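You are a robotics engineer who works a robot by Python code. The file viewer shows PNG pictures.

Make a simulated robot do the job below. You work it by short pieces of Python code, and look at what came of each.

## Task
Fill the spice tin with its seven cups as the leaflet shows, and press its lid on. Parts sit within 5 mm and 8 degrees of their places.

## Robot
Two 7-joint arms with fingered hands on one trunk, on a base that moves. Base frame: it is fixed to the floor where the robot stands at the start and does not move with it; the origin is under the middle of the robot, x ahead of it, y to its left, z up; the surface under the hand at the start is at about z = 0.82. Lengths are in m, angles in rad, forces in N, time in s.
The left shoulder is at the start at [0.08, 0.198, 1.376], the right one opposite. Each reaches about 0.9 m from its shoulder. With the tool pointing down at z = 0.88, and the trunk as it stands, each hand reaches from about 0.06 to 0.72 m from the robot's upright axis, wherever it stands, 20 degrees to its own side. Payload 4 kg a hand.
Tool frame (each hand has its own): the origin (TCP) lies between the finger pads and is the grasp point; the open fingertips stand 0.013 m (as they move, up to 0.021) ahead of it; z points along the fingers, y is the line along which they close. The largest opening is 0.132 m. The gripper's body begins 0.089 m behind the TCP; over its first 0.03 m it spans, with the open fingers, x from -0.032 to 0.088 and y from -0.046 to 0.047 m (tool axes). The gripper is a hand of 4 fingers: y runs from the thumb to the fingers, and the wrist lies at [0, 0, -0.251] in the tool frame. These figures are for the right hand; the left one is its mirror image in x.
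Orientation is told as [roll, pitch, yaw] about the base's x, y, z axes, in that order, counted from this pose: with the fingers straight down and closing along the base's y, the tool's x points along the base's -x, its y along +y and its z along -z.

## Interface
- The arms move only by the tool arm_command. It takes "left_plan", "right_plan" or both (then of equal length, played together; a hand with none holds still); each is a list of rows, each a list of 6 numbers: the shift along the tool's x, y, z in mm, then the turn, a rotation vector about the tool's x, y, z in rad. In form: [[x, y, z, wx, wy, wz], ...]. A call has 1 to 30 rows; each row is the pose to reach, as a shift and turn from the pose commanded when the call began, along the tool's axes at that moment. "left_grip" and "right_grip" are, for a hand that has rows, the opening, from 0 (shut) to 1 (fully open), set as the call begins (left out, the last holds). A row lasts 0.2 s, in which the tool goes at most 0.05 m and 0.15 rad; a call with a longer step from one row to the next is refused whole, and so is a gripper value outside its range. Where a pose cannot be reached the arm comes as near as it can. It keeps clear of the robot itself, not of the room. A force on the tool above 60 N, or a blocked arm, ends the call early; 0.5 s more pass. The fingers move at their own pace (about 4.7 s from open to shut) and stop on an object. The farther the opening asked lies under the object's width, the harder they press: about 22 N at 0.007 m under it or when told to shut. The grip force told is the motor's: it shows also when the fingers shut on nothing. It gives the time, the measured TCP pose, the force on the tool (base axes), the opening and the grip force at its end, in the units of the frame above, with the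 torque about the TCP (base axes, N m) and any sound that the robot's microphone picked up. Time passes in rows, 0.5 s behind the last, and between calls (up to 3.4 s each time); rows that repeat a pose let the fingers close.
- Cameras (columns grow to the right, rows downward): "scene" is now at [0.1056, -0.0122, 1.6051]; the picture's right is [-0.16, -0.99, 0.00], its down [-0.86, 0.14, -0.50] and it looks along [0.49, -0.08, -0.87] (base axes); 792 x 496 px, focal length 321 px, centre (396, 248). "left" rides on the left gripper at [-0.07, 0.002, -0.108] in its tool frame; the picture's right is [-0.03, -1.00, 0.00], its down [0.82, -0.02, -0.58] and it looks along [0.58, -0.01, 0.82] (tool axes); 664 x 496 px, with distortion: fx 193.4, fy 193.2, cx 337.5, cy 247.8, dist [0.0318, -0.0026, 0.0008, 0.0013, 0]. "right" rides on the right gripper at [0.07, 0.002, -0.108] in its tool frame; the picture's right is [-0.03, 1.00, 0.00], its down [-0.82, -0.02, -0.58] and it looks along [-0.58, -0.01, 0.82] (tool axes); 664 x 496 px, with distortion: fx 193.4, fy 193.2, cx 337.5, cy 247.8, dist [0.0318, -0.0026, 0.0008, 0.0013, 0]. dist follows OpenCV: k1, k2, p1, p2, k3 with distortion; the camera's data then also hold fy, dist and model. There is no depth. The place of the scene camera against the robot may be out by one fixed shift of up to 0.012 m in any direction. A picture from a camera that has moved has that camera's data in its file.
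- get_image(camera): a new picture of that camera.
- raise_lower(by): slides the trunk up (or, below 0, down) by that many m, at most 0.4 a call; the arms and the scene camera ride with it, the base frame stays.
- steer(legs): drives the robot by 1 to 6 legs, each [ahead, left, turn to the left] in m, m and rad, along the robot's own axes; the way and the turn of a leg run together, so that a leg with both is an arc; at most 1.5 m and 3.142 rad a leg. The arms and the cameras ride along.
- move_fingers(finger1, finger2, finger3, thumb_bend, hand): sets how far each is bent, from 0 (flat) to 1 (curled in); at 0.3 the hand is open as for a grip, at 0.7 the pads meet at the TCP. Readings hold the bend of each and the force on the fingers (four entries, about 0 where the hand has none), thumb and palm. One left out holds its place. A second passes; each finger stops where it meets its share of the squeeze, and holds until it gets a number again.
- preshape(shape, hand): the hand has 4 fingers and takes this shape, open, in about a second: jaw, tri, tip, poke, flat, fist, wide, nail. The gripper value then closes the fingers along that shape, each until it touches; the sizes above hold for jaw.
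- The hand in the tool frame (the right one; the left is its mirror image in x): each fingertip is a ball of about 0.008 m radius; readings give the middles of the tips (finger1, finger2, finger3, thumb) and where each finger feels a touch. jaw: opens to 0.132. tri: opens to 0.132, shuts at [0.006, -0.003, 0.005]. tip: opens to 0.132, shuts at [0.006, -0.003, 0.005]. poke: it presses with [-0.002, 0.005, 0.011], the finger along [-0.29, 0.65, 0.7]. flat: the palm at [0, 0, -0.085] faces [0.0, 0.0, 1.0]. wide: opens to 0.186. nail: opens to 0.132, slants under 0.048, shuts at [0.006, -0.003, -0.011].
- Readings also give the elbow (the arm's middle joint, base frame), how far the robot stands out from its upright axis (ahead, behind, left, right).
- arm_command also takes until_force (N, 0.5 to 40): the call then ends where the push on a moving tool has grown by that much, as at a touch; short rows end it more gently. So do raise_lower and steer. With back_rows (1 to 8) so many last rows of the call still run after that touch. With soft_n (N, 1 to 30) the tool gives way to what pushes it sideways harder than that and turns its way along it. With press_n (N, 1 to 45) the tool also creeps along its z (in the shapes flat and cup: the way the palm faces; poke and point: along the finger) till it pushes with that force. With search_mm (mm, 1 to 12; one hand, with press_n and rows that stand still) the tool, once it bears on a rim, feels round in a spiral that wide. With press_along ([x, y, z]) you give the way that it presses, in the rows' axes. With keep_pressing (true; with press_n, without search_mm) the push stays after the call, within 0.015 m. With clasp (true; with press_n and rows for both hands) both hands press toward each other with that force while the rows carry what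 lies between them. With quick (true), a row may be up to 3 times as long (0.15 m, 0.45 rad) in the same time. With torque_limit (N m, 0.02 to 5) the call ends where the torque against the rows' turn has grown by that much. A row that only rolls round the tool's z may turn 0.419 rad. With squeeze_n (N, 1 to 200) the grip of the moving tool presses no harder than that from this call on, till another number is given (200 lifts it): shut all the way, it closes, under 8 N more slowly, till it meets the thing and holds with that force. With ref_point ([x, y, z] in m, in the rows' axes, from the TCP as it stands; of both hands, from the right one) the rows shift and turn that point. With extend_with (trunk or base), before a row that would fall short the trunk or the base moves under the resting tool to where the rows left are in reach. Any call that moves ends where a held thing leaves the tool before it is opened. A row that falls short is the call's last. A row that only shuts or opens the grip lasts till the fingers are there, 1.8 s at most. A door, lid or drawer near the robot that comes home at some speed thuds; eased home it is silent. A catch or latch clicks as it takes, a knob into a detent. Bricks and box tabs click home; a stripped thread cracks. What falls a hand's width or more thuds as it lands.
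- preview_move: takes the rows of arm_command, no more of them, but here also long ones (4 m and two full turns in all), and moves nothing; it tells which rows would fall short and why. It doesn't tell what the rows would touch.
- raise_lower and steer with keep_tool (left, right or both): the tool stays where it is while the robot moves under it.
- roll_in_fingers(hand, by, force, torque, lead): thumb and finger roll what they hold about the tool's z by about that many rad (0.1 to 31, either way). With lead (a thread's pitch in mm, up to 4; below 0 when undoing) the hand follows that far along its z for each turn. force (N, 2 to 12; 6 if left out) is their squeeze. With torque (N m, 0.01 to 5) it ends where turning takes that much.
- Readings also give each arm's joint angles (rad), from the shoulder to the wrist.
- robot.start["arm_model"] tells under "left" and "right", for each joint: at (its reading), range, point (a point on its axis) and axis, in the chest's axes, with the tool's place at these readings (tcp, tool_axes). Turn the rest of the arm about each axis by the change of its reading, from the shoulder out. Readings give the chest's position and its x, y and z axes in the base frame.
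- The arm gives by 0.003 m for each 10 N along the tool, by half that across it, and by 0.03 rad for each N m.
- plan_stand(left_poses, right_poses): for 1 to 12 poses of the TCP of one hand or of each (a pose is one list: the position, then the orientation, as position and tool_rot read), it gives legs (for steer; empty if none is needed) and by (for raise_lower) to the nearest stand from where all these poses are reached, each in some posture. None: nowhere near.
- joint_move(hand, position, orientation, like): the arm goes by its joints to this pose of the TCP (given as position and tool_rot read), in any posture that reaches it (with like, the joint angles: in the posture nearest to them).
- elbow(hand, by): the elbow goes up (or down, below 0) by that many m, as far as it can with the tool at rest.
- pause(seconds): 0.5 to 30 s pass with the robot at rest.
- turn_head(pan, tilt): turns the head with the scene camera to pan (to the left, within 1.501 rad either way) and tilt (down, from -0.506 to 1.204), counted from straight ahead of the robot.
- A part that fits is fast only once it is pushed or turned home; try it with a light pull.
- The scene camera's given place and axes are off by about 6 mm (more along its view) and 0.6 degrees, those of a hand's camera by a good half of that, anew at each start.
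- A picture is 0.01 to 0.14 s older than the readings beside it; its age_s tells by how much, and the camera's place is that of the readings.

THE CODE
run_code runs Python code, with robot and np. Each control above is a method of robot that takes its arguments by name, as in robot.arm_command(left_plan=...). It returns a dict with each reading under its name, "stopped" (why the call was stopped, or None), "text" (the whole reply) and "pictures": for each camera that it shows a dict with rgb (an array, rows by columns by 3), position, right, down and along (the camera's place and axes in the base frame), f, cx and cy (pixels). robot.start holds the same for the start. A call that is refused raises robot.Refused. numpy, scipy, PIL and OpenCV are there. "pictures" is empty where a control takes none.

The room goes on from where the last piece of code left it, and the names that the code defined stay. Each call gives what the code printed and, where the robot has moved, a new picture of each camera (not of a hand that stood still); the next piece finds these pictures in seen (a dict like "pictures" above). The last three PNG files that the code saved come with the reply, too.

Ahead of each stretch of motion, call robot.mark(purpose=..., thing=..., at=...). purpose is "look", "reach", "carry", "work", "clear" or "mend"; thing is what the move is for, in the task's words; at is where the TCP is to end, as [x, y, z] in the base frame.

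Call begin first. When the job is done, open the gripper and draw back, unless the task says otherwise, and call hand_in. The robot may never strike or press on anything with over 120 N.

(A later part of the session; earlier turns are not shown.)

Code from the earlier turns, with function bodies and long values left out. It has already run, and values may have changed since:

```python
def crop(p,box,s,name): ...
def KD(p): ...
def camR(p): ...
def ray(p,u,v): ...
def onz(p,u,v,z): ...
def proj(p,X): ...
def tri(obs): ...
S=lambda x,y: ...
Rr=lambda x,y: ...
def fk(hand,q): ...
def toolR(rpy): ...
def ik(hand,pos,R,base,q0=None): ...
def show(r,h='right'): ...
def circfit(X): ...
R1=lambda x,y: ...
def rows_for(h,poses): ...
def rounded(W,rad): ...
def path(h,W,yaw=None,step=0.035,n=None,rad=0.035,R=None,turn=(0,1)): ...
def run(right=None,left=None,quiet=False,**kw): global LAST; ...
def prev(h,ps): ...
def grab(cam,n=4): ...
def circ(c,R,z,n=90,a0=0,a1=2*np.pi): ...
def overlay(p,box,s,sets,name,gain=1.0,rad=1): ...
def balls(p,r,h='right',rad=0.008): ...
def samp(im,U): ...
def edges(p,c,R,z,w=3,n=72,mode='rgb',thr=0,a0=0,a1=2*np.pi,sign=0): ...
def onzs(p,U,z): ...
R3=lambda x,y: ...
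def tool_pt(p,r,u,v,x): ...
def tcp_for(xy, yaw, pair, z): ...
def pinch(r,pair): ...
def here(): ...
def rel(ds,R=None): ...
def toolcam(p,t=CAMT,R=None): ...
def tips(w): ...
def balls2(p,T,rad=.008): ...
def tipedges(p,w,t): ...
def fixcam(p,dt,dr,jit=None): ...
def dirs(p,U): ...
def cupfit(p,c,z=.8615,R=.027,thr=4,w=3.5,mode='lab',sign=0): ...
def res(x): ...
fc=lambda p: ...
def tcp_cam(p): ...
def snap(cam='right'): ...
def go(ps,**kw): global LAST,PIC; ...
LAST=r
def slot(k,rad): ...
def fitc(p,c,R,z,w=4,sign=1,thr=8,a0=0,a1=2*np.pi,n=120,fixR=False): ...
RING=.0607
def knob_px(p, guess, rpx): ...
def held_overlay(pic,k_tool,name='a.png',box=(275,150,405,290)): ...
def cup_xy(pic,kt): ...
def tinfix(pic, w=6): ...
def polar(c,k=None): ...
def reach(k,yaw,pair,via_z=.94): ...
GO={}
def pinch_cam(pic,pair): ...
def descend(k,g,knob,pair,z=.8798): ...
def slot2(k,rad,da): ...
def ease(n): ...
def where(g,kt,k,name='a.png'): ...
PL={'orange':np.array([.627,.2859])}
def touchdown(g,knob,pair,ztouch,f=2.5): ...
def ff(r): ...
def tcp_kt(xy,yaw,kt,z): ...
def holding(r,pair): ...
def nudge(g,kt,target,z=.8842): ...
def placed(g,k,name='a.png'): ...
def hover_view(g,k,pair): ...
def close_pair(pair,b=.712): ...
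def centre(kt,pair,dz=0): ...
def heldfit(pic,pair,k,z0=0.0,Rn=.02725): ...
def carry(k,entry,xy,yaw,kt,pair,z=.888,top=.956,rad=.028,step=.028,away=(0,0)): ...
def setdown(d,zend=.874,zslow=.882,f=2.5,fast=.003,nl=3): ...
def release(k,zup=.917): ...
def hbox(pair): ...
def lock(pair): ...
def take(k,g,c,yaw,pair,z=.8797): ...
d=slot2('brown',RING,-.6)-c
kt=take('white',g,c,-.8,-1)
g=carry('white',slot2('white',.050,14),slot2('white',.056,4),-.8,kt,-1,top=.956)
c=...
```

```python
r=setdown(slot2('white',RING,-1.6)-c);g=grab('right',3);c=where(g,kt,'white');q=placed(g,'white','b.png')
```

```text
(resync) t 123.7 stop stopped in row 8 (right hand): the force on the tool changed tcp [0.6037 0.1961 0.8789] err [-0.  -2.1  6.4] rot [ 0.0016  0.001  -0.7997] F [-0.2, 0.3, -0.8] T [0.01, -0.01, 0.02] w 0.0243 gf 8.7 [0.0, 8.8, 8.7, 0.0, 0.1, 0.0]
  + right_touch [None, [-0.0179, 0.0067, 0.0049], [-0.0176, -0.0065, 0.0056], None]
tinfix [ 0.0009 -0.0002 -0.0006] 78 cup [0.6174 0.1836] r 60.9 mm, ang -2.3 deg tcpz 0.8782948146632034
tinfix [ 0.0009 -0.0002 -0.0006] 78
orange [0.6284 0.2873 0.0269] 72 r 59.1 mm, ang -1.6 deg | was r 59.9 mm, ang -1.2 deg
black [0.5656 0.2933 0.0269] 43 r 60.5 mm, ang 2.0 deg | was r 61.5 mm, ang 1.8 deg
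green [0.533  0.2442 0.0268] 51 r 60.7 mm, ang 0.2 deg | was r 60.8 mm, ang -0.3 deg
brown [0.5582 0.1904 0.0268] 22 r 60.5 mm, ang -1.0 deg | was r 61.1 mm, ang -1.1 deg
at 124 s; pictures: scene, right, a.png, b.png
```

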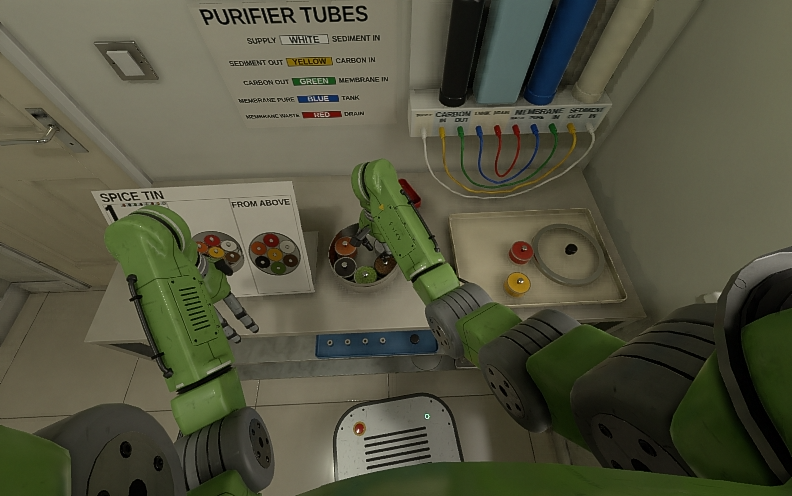

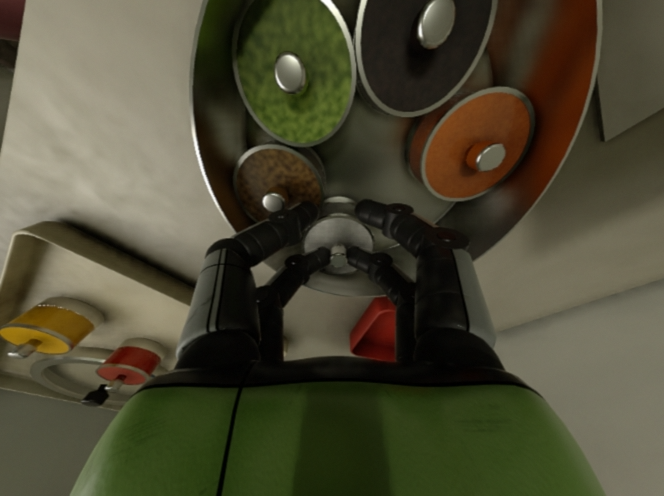

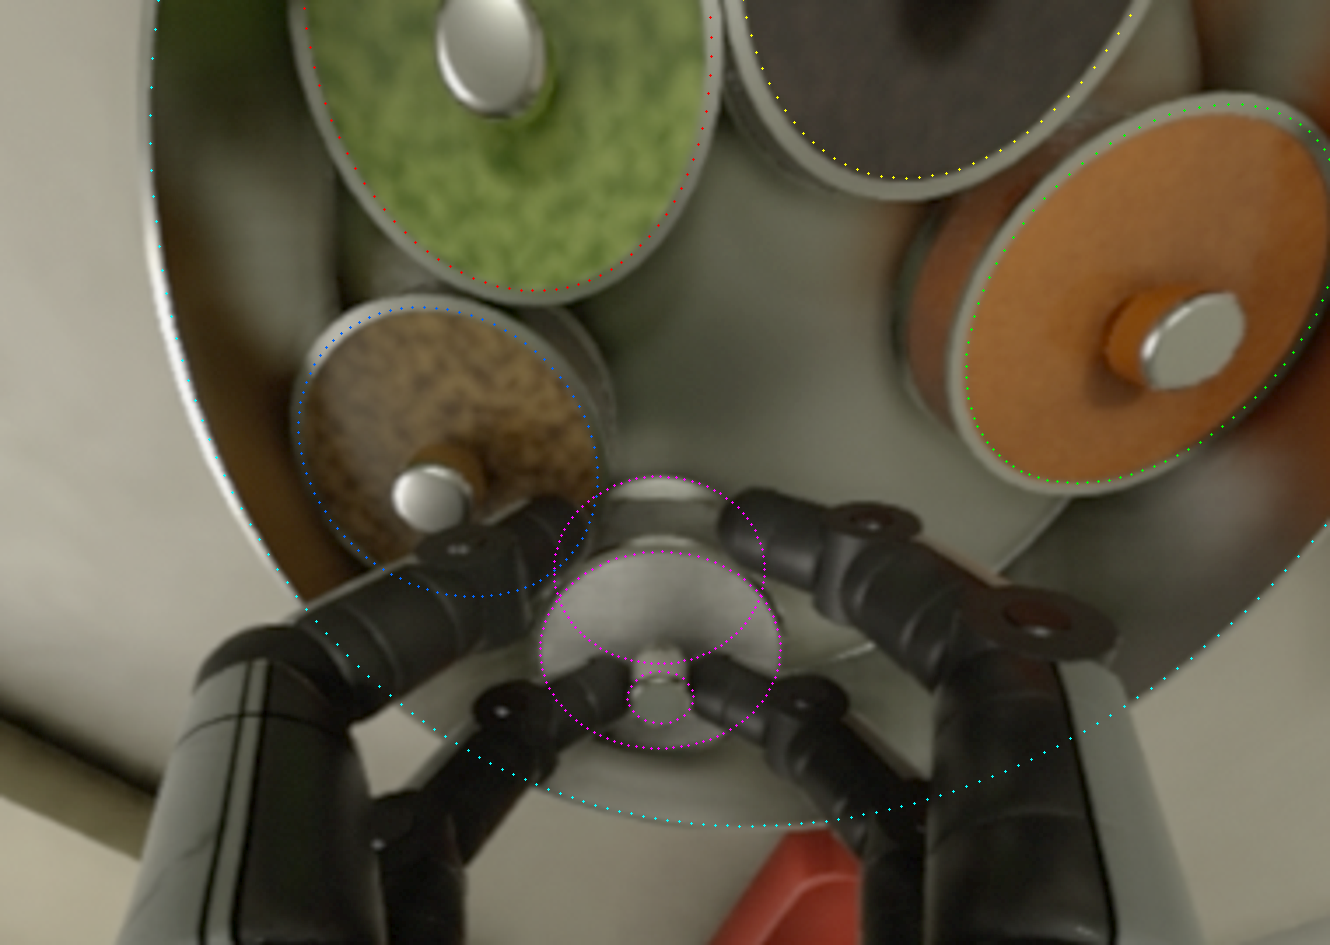

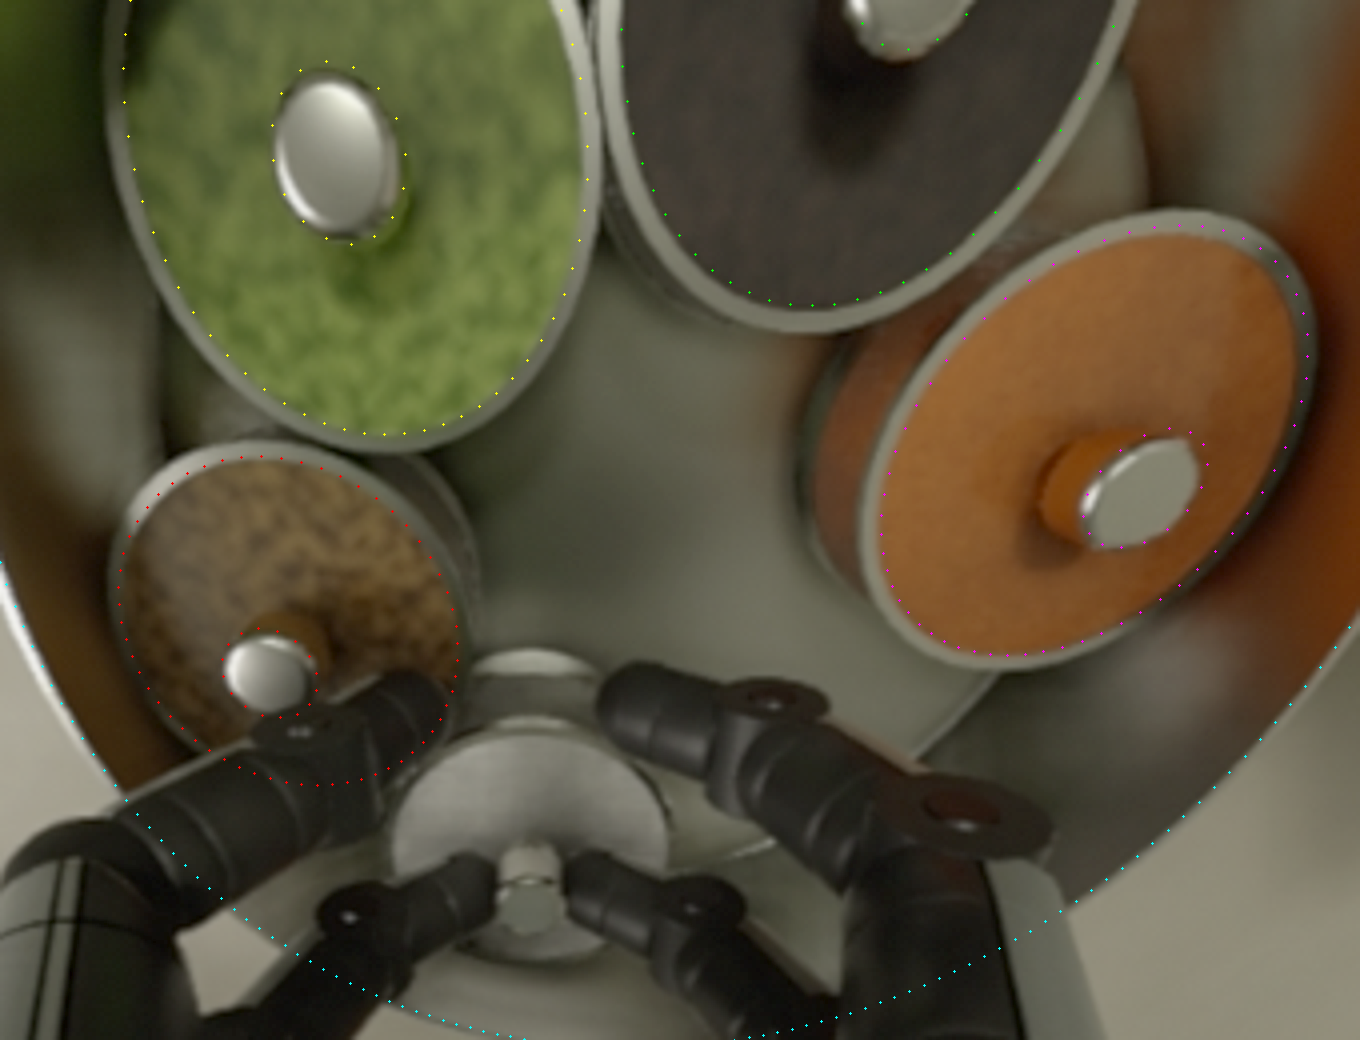

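```python
PL.update(orange=np.array([.6284,.2875]),black=np.array([.5655,.2936]),green=np.array([.533,.2444]),brown=np.array([.558,.1902]))
d=slot2('white',RING,-1.3)-c
r=go(rel([np.r_[d,-.0002]]));PL['white']=c+d
g=GO['white']=release('white');q=placed(g,'white')
if max(LAST['right_finger forces'])<.4:
    g=reach('red',-.2,-1)
    if g: p,c=hover_view(g,'red',-1)
```

```text
t 124.2 stop  tcp [0.6049 0.1976 0.878 ] err [ 0.3  0.9 -0.7] rot [ 0.0014  0.0039 -0.7997] F [-0.8, -0.4, 0.2] T [0.0, 0.02, -0.02] w 0.023 gf 9.1 [0.1, 8.8, 9.0, 0.0, 0.1, 0.0]
  + right_touch [None, [-0.0175, 0.0071, 0.005], [-0.0182, -0.0068, 0.0045], None]
t 126.5 stop  tcp [0.6041 0.1957 0.9165] err [-0.4 -1.  -0.5] rot [ 0.0043  0.001  -0.801 ] F [0.0, 0.1, 0.1] T [0.01, 0.0, -0.02] w 0.0249 gf 0.1 [0.0, 0.1, 0.0, 0.1, 0.0, 0.1]
tinfix [0.0007 0.0003 0.001 ] 87
orange [0.6286 0.2874 0.0269] 72 r 59.3 mm, ang -1.7 deg | was r 59.3 mm, ang -1.5 deg
black [0.5657 0.2935 0.027 ] 54 r 60.6 mm, ang 1.9 deg | was r 60.8 mm, ang 2.0 deg
green [0.5329 0.2443 0.0269] 58 r 60.8 mm, ang 0.1 deg | was r 60.7 mm, ang 0.1 deg
brown [0.558  0.1903 0.0269] 35 r 60.7 mm, ang -1.1 deg | was r 60.8 mm, ang -1.1 deg
white [0.6178 0.1849 0.0272] 50 r 59.9 mm, ang -1.4 deg | was r 60.7 mm, ang -1.3 deg
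t 130.2 stop  tcp [ 0.5247 -0.1755  0.9028] err [ 1.1 -1.3  0.8] rot [-0.0017 -0.0039 -0.2052] F [0.3, 0.1, -0.5] T [0.0, 0.01, 0.02] w 0.0249 gf 0.0 [0.0, 0.1, 0.0, 0.0, 0.1, 0.0]
red [ 0.5421 -0.1786  0.027 ] 52
at 130 s; pictures: scene, right, a.png, b.png
```

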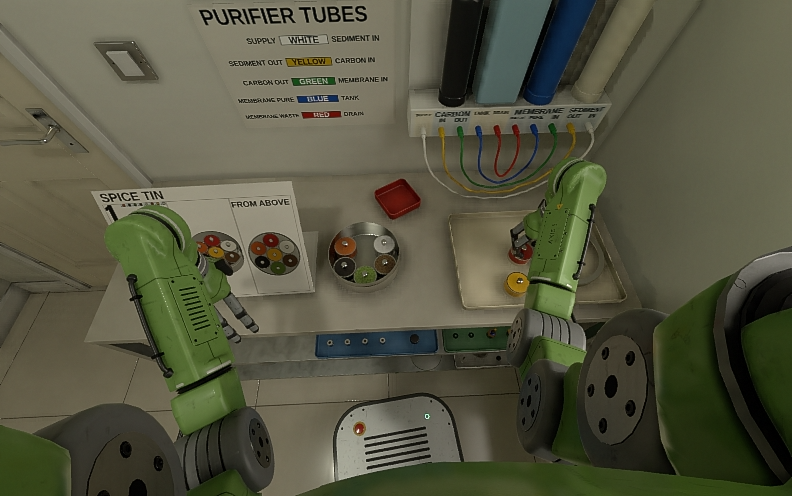

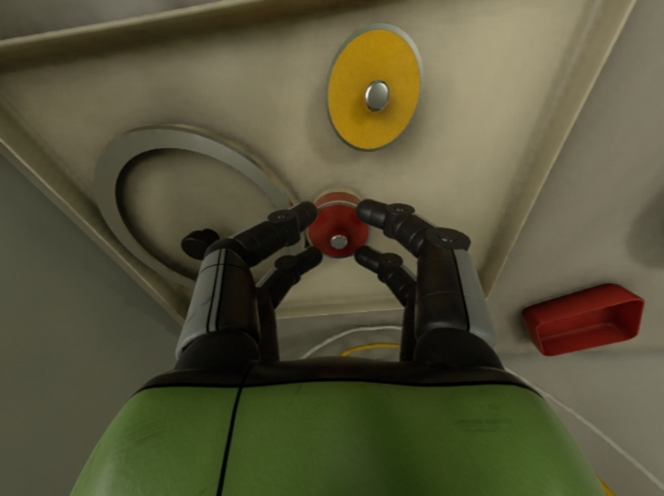

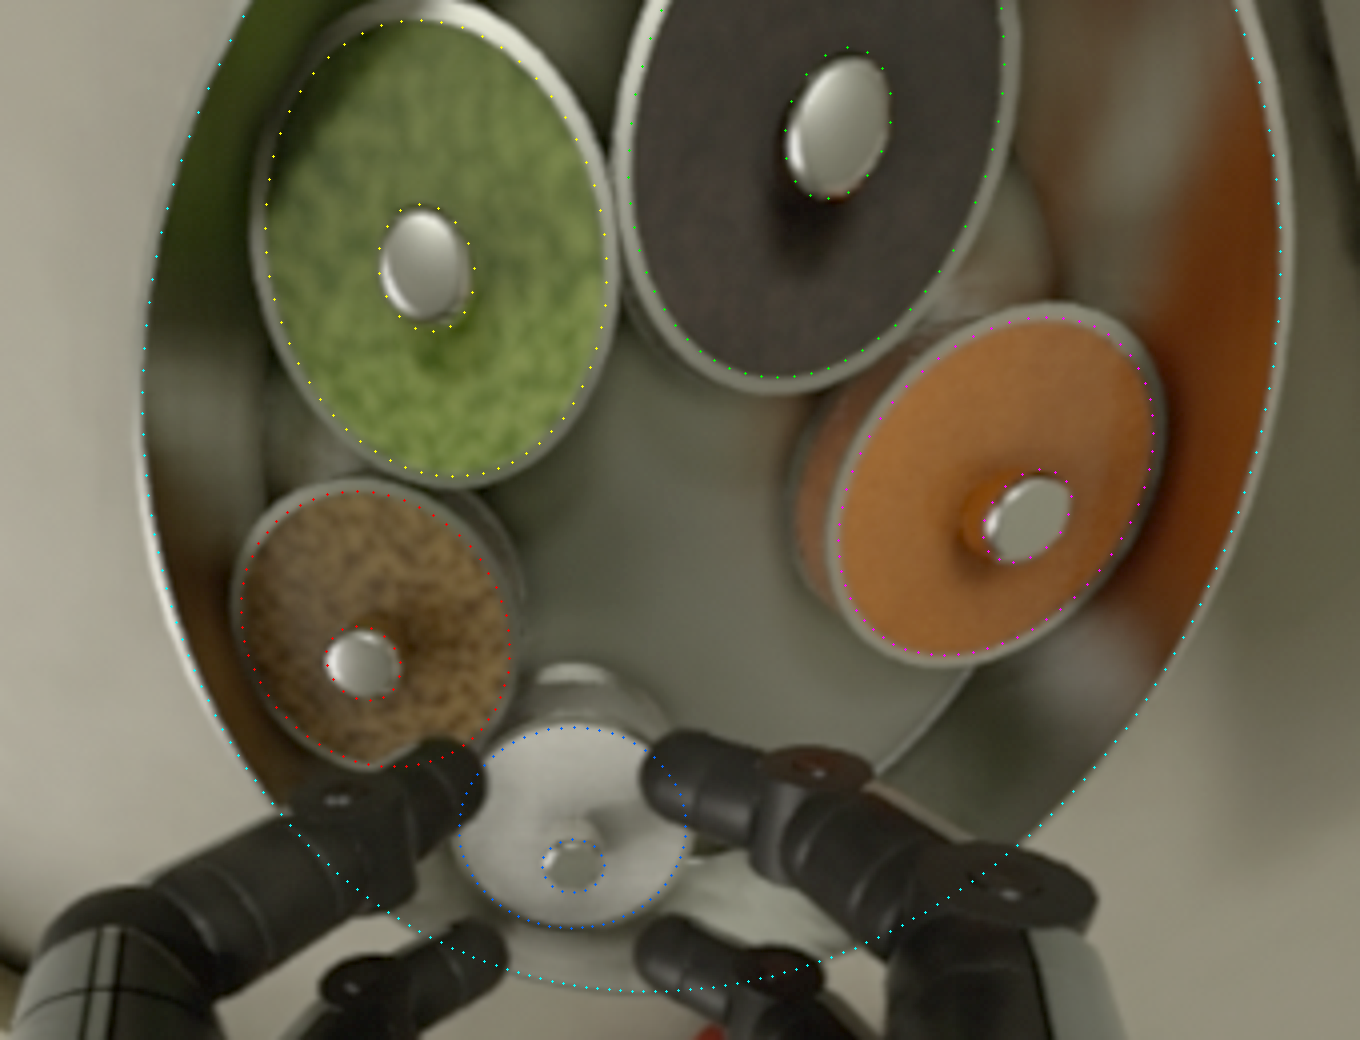

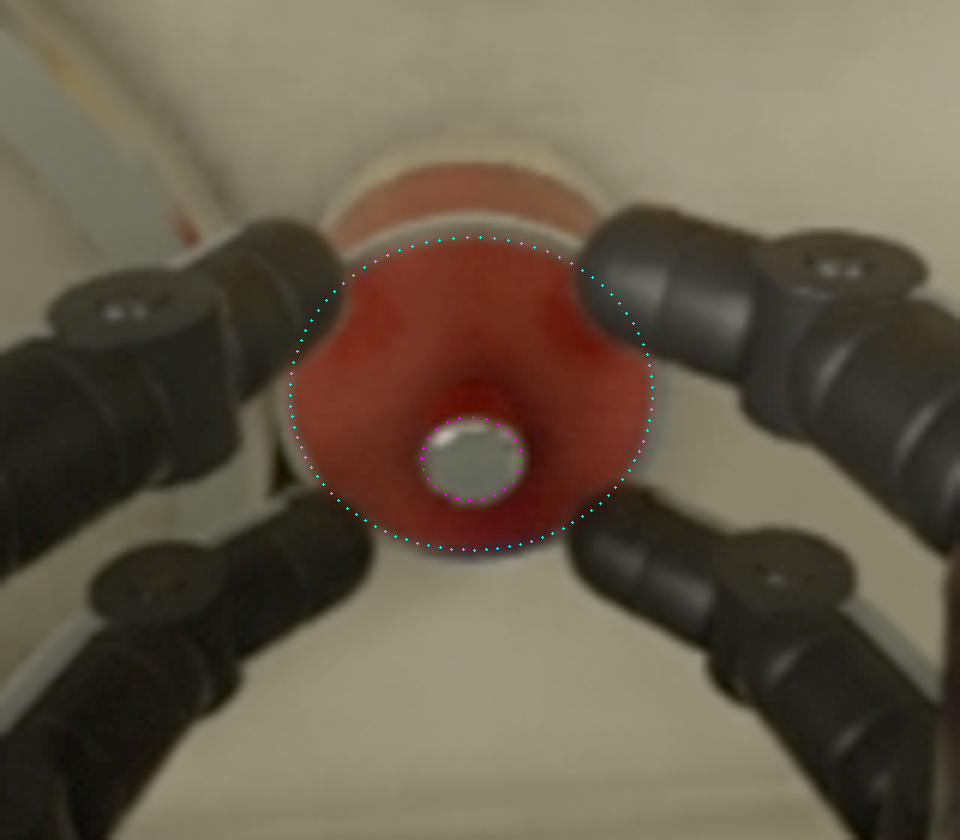

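```python
PL['white']=np.array([.6179,.1847]);G_red=g
kt=take('red',g,c,-.2,-1)
```

```text
corr [-0.0002  0.0005] -0.023075683093827903
t 131.4 stop  tcp [ 0.5241 -0.1733  0.8788] err [ 0.7  0.4 -0.2] rot [-0.0009 -0.0023 -0.204 ] F [-0.4, -1.4, 0.2] T [-0.04, 0.01, -0.03] w 0.025 gf 0.0 [0.0, 0.1, 1.0, 0.0, 0.1, 0.0]
  + right_touch [None, None, [-0.0172, -0.0194, 0.0137], None]
before [-0.0175 -0.0009 -0.0002] 0.0270036796373457 51
at 131 s; pictures: scene, right, a.png
```

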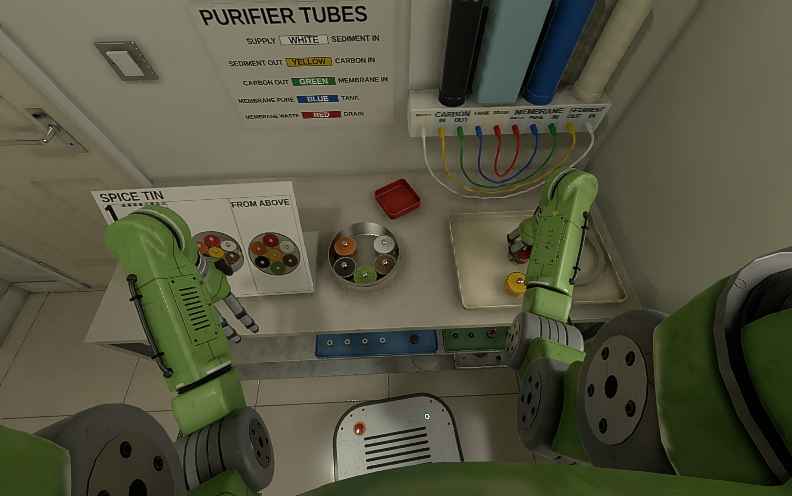

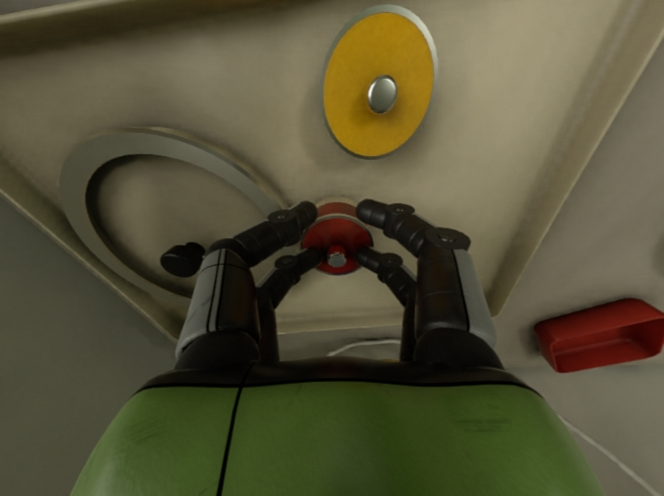

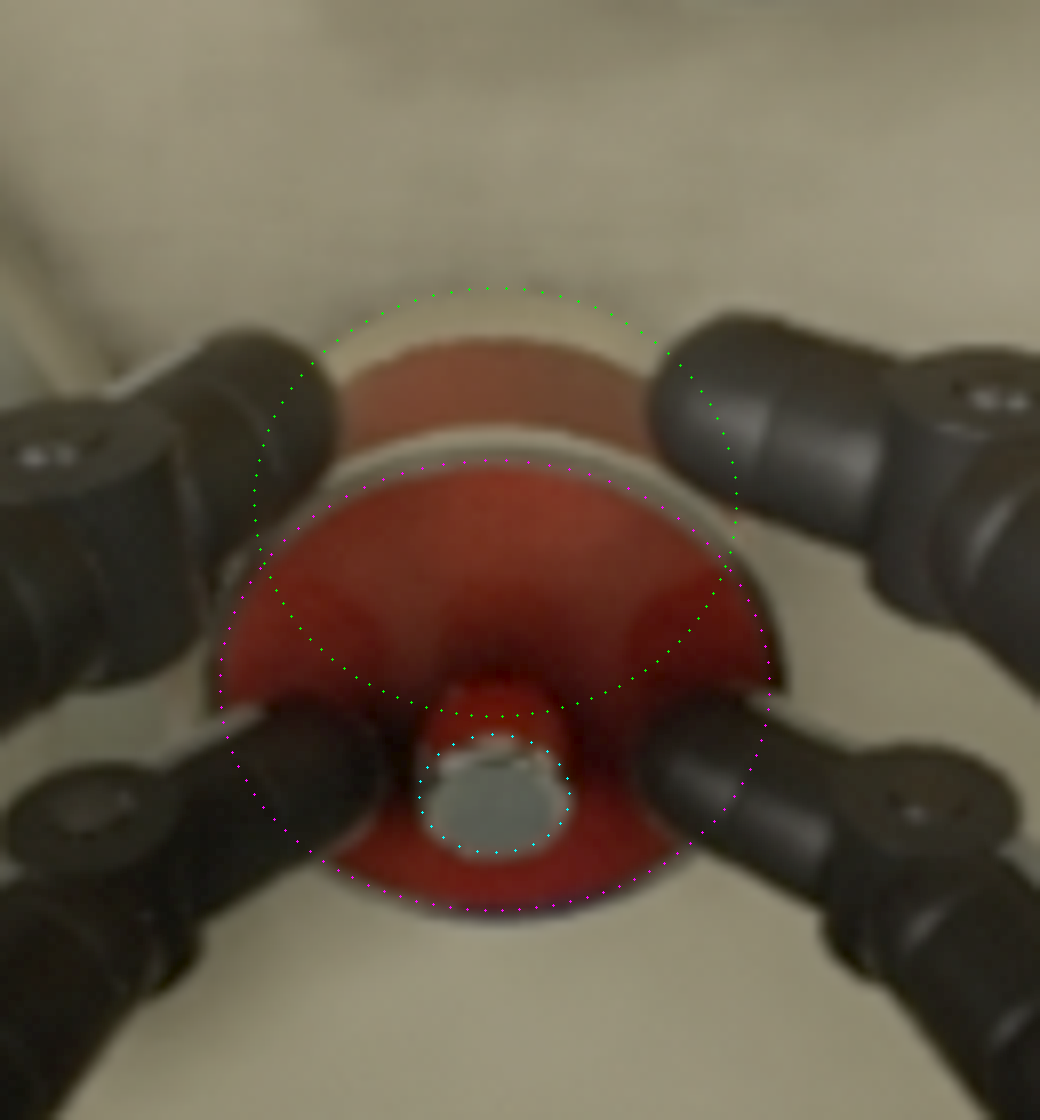

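```python
G_red2=grab('right',3)
r=go(rel([[0,-.0005,.0012]]*3),right_grip=.055);ff(r)
r=lock(-1);g=grab('right',3);kt,R,m=heldfit(g,-1,'red');print('held',kt,R,m)
held_overlay(g,kt,box=hbox(-1))
```

```text
t 132.4 stop  tcp [ 0.5243 -0.1742  0.8802] err [1.  0.  0.1] rot [-0.0003 -0.0021 -0.2049] F [-0.1, 0.2, -0.1] T [0.04, -0.02, -0.02] w 0.0128 gf 18.4 [0.0, 5.4, 5.4, 0.0, 0.1, 0.1]
  + left_mean force [-0.21, -0.06, 0.16]
  + right_mean force [-0.1, -0.22, -0.08]
  + right_touch [None, [-0.0183, 0.0073, 0.0043], [-0.0189, -0.006, 0.0058], None]
132.4 w 0.0128 gf 18.4 [0.71, 0.67, 0.68, 0.67] [0.0, 5.4, 5.4, 0.0, 0.1] F [-0.1, -0.22, -0.08] [[0.0179, 0.0079, 0.0021], [-0.0181, 0.0126, 0.005], [-0.0185, -0.0116, 0.004], [0.0185, -0.0103, 0.003]] [[-0.0183, 0.0073, 0.0043], [-0.0189, -0.006, 0.0058]]
133.3 w 0.0243 gf 14.3 [0.63, 0.68, 0.69, 0.63] [0.0, 14.5, 14.3, 0.0, 0.1] F [0.02, 0.13, -0.21] [[0.0179, 0.0199, 0.0048], [-0.0175, 0.0123, 0.0036], [-0.0173, -0.011, 0.004], [0.0178, -0.0203, 0.0055]] [[-0.0181, 0.0073, 0.0037], [-0.0197, -0.0063, 0.0034]]
held [-0.0183  0.0009  0.    ] 0.02743160275619017 50
at 133 s; pictures: scene, a.png
```

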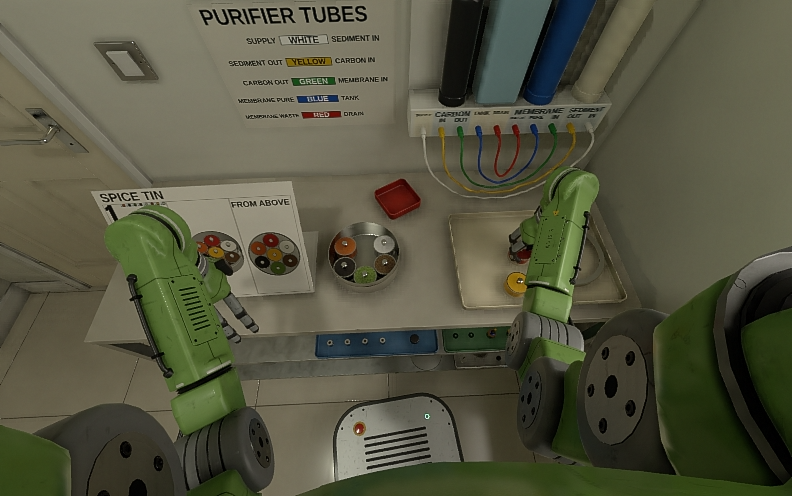

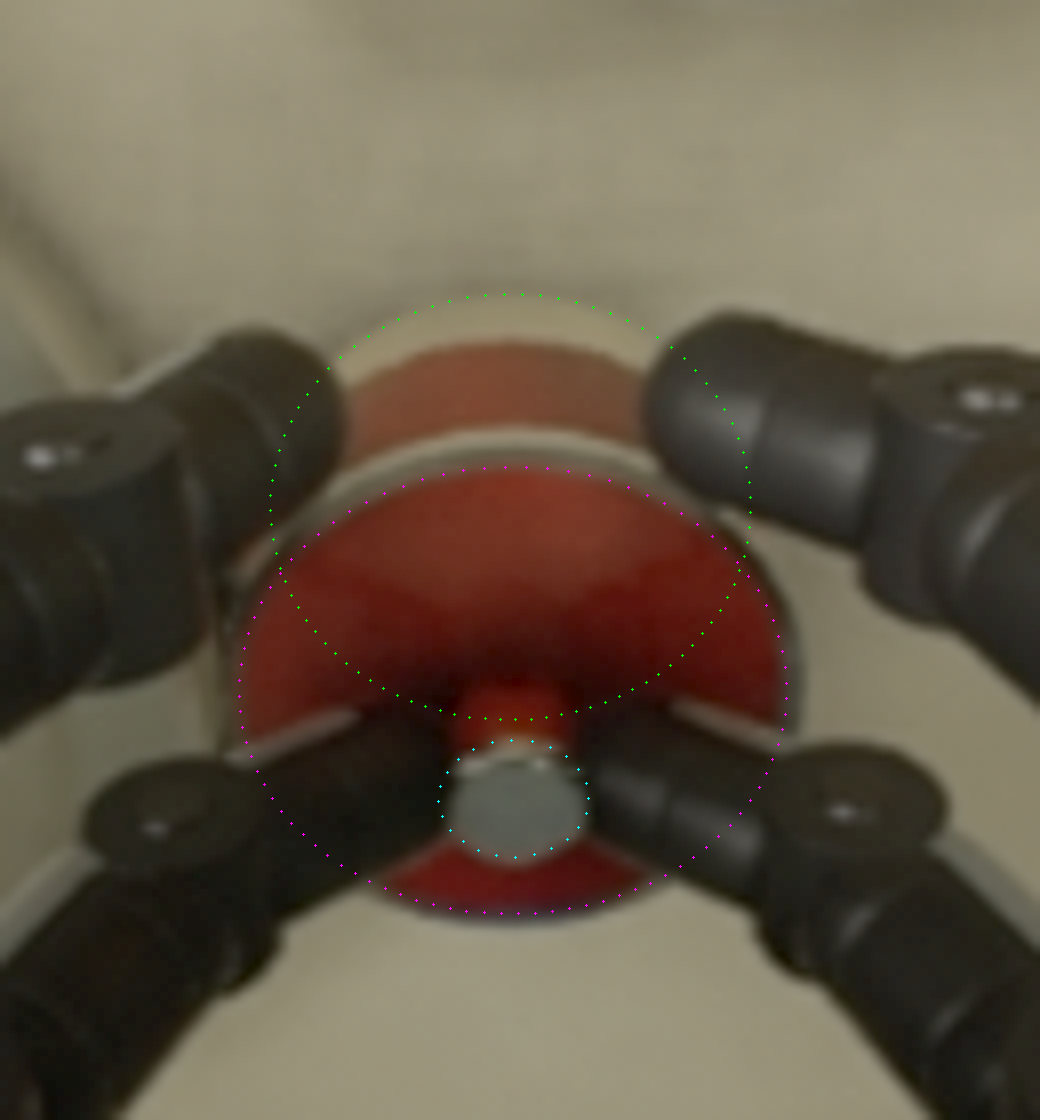

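```python
g=carry('red',slot2('red',.05,-1.5),slot2('red',.056,-1.5),-.2,kt,-1,z=.926,top=.958)
if g:
    k2,R,m=heldfit(g,-1,'red');print(k2,R,m);c=where(g,kt,'red');q=placed(g,'red','b.png')
```

```text
t 139.5 stop  tcp [0.633  0.2364 0.9256] err [ 2.  -0.1 -0.4] rot [-0.0024 -0.0035 -0.2051] F [0.4, 0.6, 0.2] T [-0.02, 0.04, 0.04] w 0.0242 gf 14.5 [0.1, 14.4, 14.4, 0.0, 0.0, 0.0]
  + right_touch [None, [-0.0181, 0.0071, 0.0042], [-0.0195, -0.006, 0.0043], None]
139.5 w 0.0242 gf 14.5 [0.63, 0.68, 0.69, 0.63] [0.1, 14.4, 14.4, 0.0, 0.0] F None [[0.0179, 0.0199, 0.0048], [-0.0175, 0.0123, 0.0036], [-0.0173, -0.011, 0.004], [0.0178, -0.0203, 0.0055]] [[-0.0181, 0.0071, 0.0042], [-0.0195, -0.006, 0.0043]]
[-0.018   0.0007  0.    ] 0.027164044638530154 49
tinfix [-0.0003  0.0006 -0.0008] 88 cup [0.6509 0.234 ] r 57.7 mm, ang -1.0 deg tcpz 0.9248937747519252
tinfix [-0.0003  0.0006 -0.0008] 88
orange [0.6287 0.2873 0.0271] 49 r 59.3 mm, ang -1.8 deg | was r 59.3 mm, ang -1.5 deg
black [0.5657 0.2937 0.027 ] 72 r 60.8 mm, ang 1.8 deg | was r 60.8 mm, ang 2.0 deg
green [0.533  0.2444 0.0269] 55 r 60.7 mm, ang 0.0 deg | was r 60.7 mm, ang 0.1 deg
brown [0.558  0.1905 0.0268] 44 r 60.6 mm, ang -1.2 deg | was r 60.8 mm, ang -1.1 deg
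white [0.6176 0.1851 0.0271] 44 r 59.6 mm, ang -1.5 deg | was r 60.1 mm, ang -1.4 deg
at 140 s; pictures: scene, right, a.png, b.png
```

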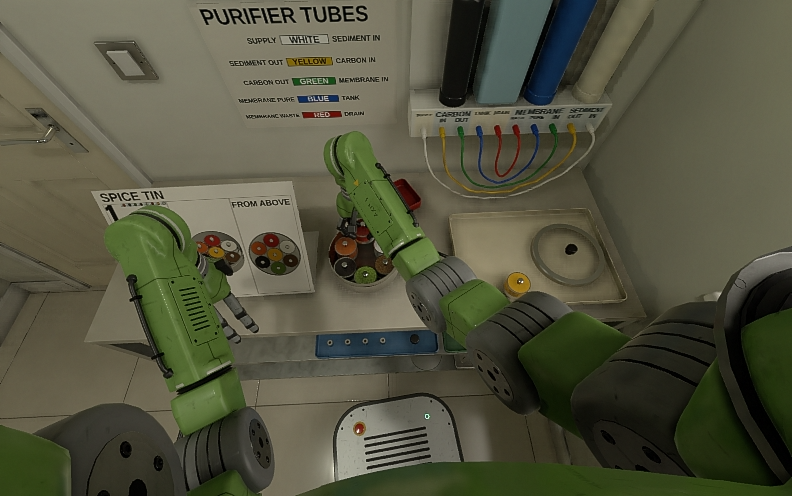

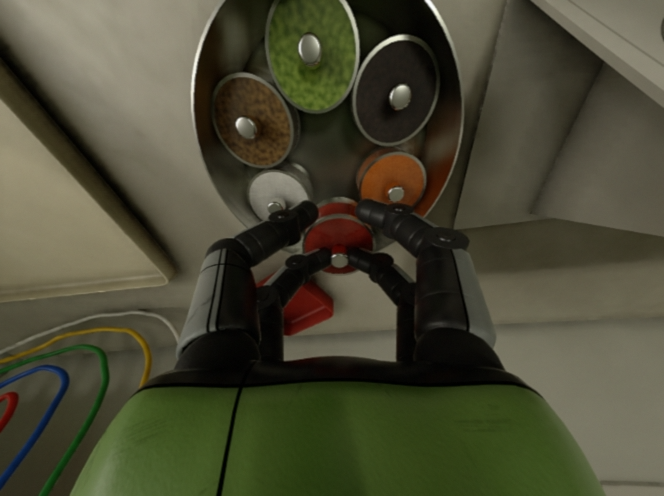

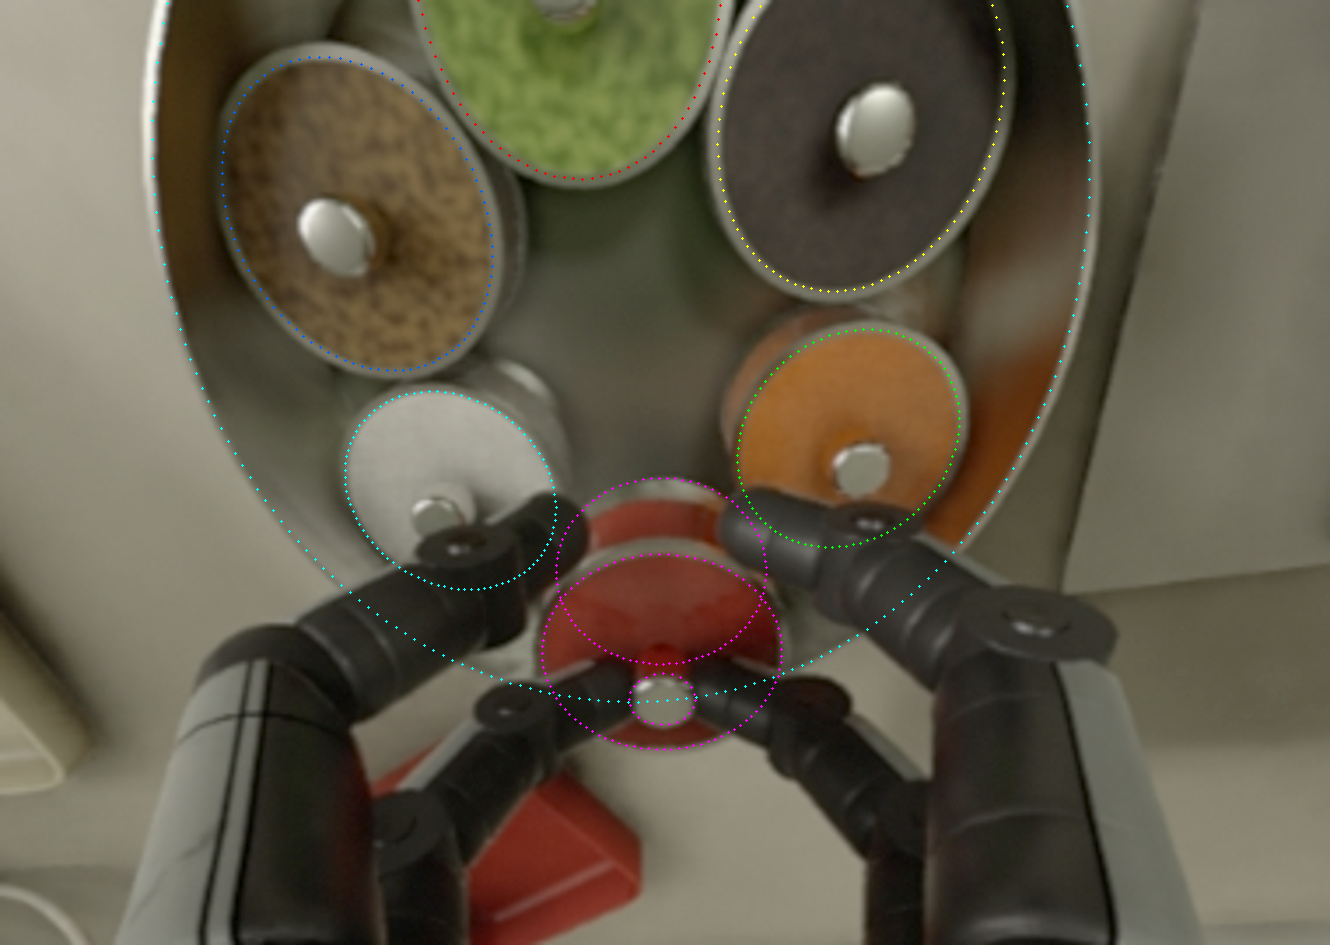

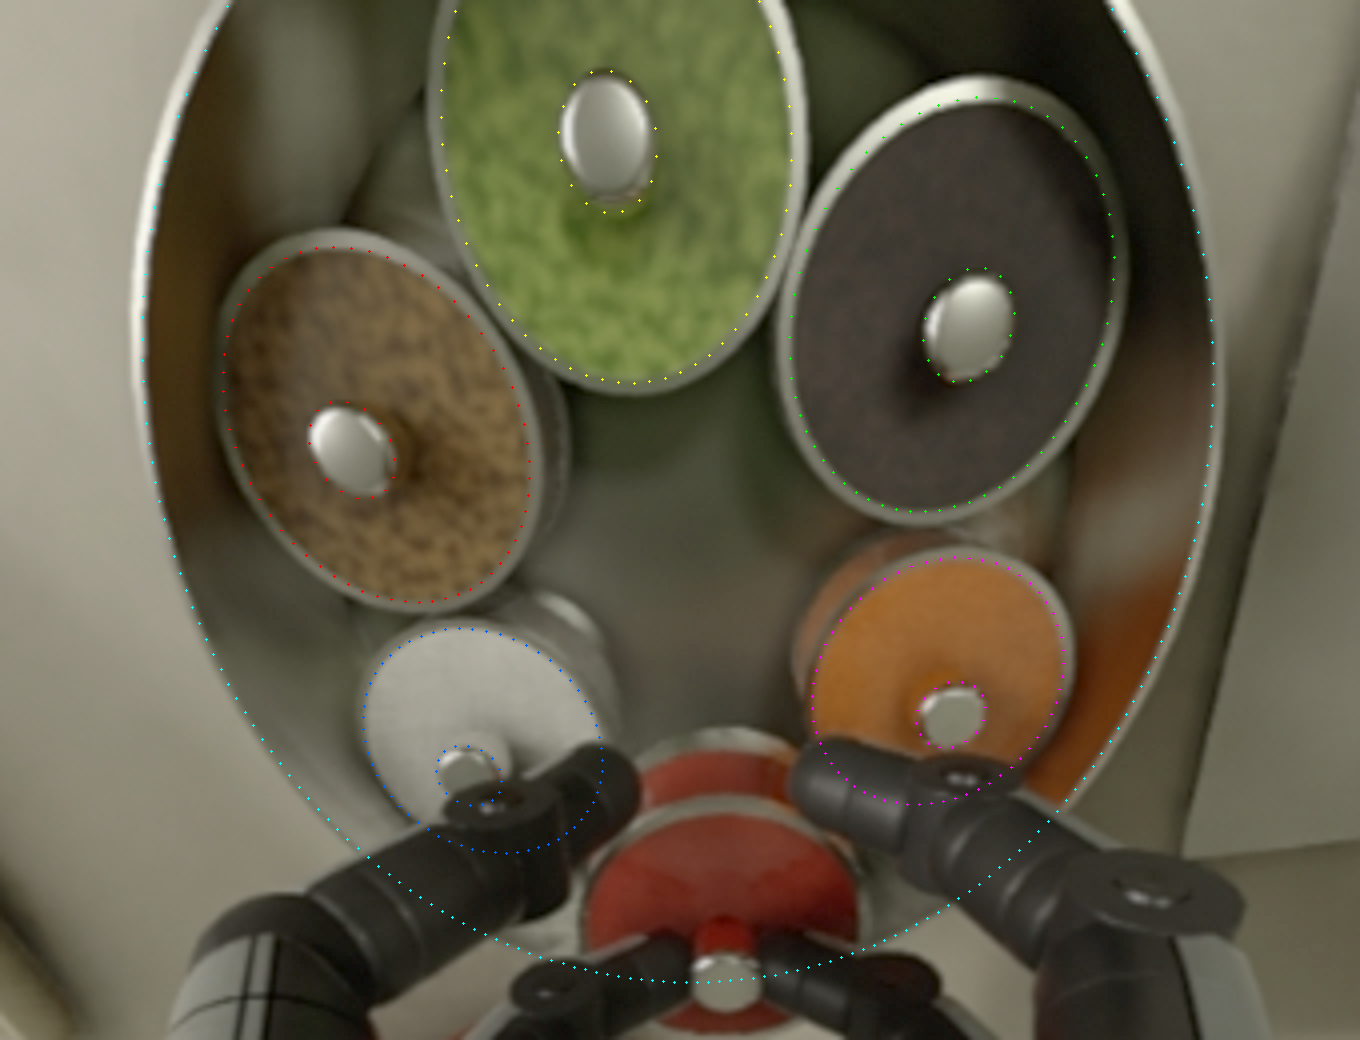

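```python
def insert(d,zend=.874,f=3.0):
    z=tcp_cam(snap())[0][2];zs=[];zz=z
    while zz>zend:
        st=.0012 if len(zs)<2 else (.0018 if zz>.914 else min(.005,max(.0012,(zz-.882)*.6+.0012)))
        zz-=st;zs.append(zz)
    return go(rel([np.r_[np.array(d)*min(1,(i+1)/2),q-z] for i,q in enumerate(zs)]),until_force=f)
r=insert(slot2('red',.0604,-1.65)-c);ff(r);g=grab('right',3);k2,R,m=heldfit(g,-1,'red');print(k2,R,m);c=where(g,kt,'red');q=placed(g,'red','b.png')
```

```text
(resync) t 144.3 stop stopped in row 21 (right hand): the force on the tool change tcp [0.6348 0.236  0.8779] err [1.2 0.5 3.6] rot [-0.0019 -0.0034 -0.205 ] F [0.5, -0.2, 0.3] T [0.0, -0.03, -0.02] w 0.0242 gf 15.0 [0.0, 15.2, 15.3, 0.1, 0.1, 0.0]
  + right_touch [None, [-0.0183, 0.0069, 0.0038], [-0.0191, -0.0057, 0.0044], None]
144.3 w 0.0242 gf 15.0 [0.63, 0.68, 0.69, 0.63] [0.0, 15.2, 15.3, 0.1, 0.1] F None [[0.0179, 0.0199, 0.0048], [-0.0175, 0.0123, 0.0036], [-0.0173, -0.011, 0.004], [0.0178, -0.0203, 0.0055]] [[-0.0183, 0.0069, 0.0038], [-0.0191, -0.0057, 0.0044]]
[-0.0186  0.0008  0.    ] 0.02747592997208368 37
tinfix [ 0.0006 -0.0013 -0.0001] 76 cup [0.6536 0.2317] r 60.7 mm, ang -2.9 deg tcpz 0.8778835357394295
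tinfix [ 0.0006 -0.0013 -0.0001] 76
orange [0.6288 0.287  0.0271] 42 r 59.1 mm, ang -2.0 deg | was r 59.3 mm, ang -1.5 deg
black [0.5658 0.2934 0.027 ] 63 r 60.5 mm, ang 1.8 deg | was r 60.8 mm, ang 2.0 deg
green [0.5333 0.2443 0.0267] 40 r 60.4 mm, ang 0.1 deg | was r 60.7 mm, ang 0.1 deg
brown [0.5582 0.1904 0.0268] 45 r 60.5 mm, ang -1.0 deg | was r 60.8 mm, ang -1.1 deg
white [0.618  0.1849 0.0272] 39 r 59.9 mm, ang -1.3 deg | was r 60.1 mm, ang -1.4 deg
at 144 s; pictures: scene, right, a.png, b.png
```

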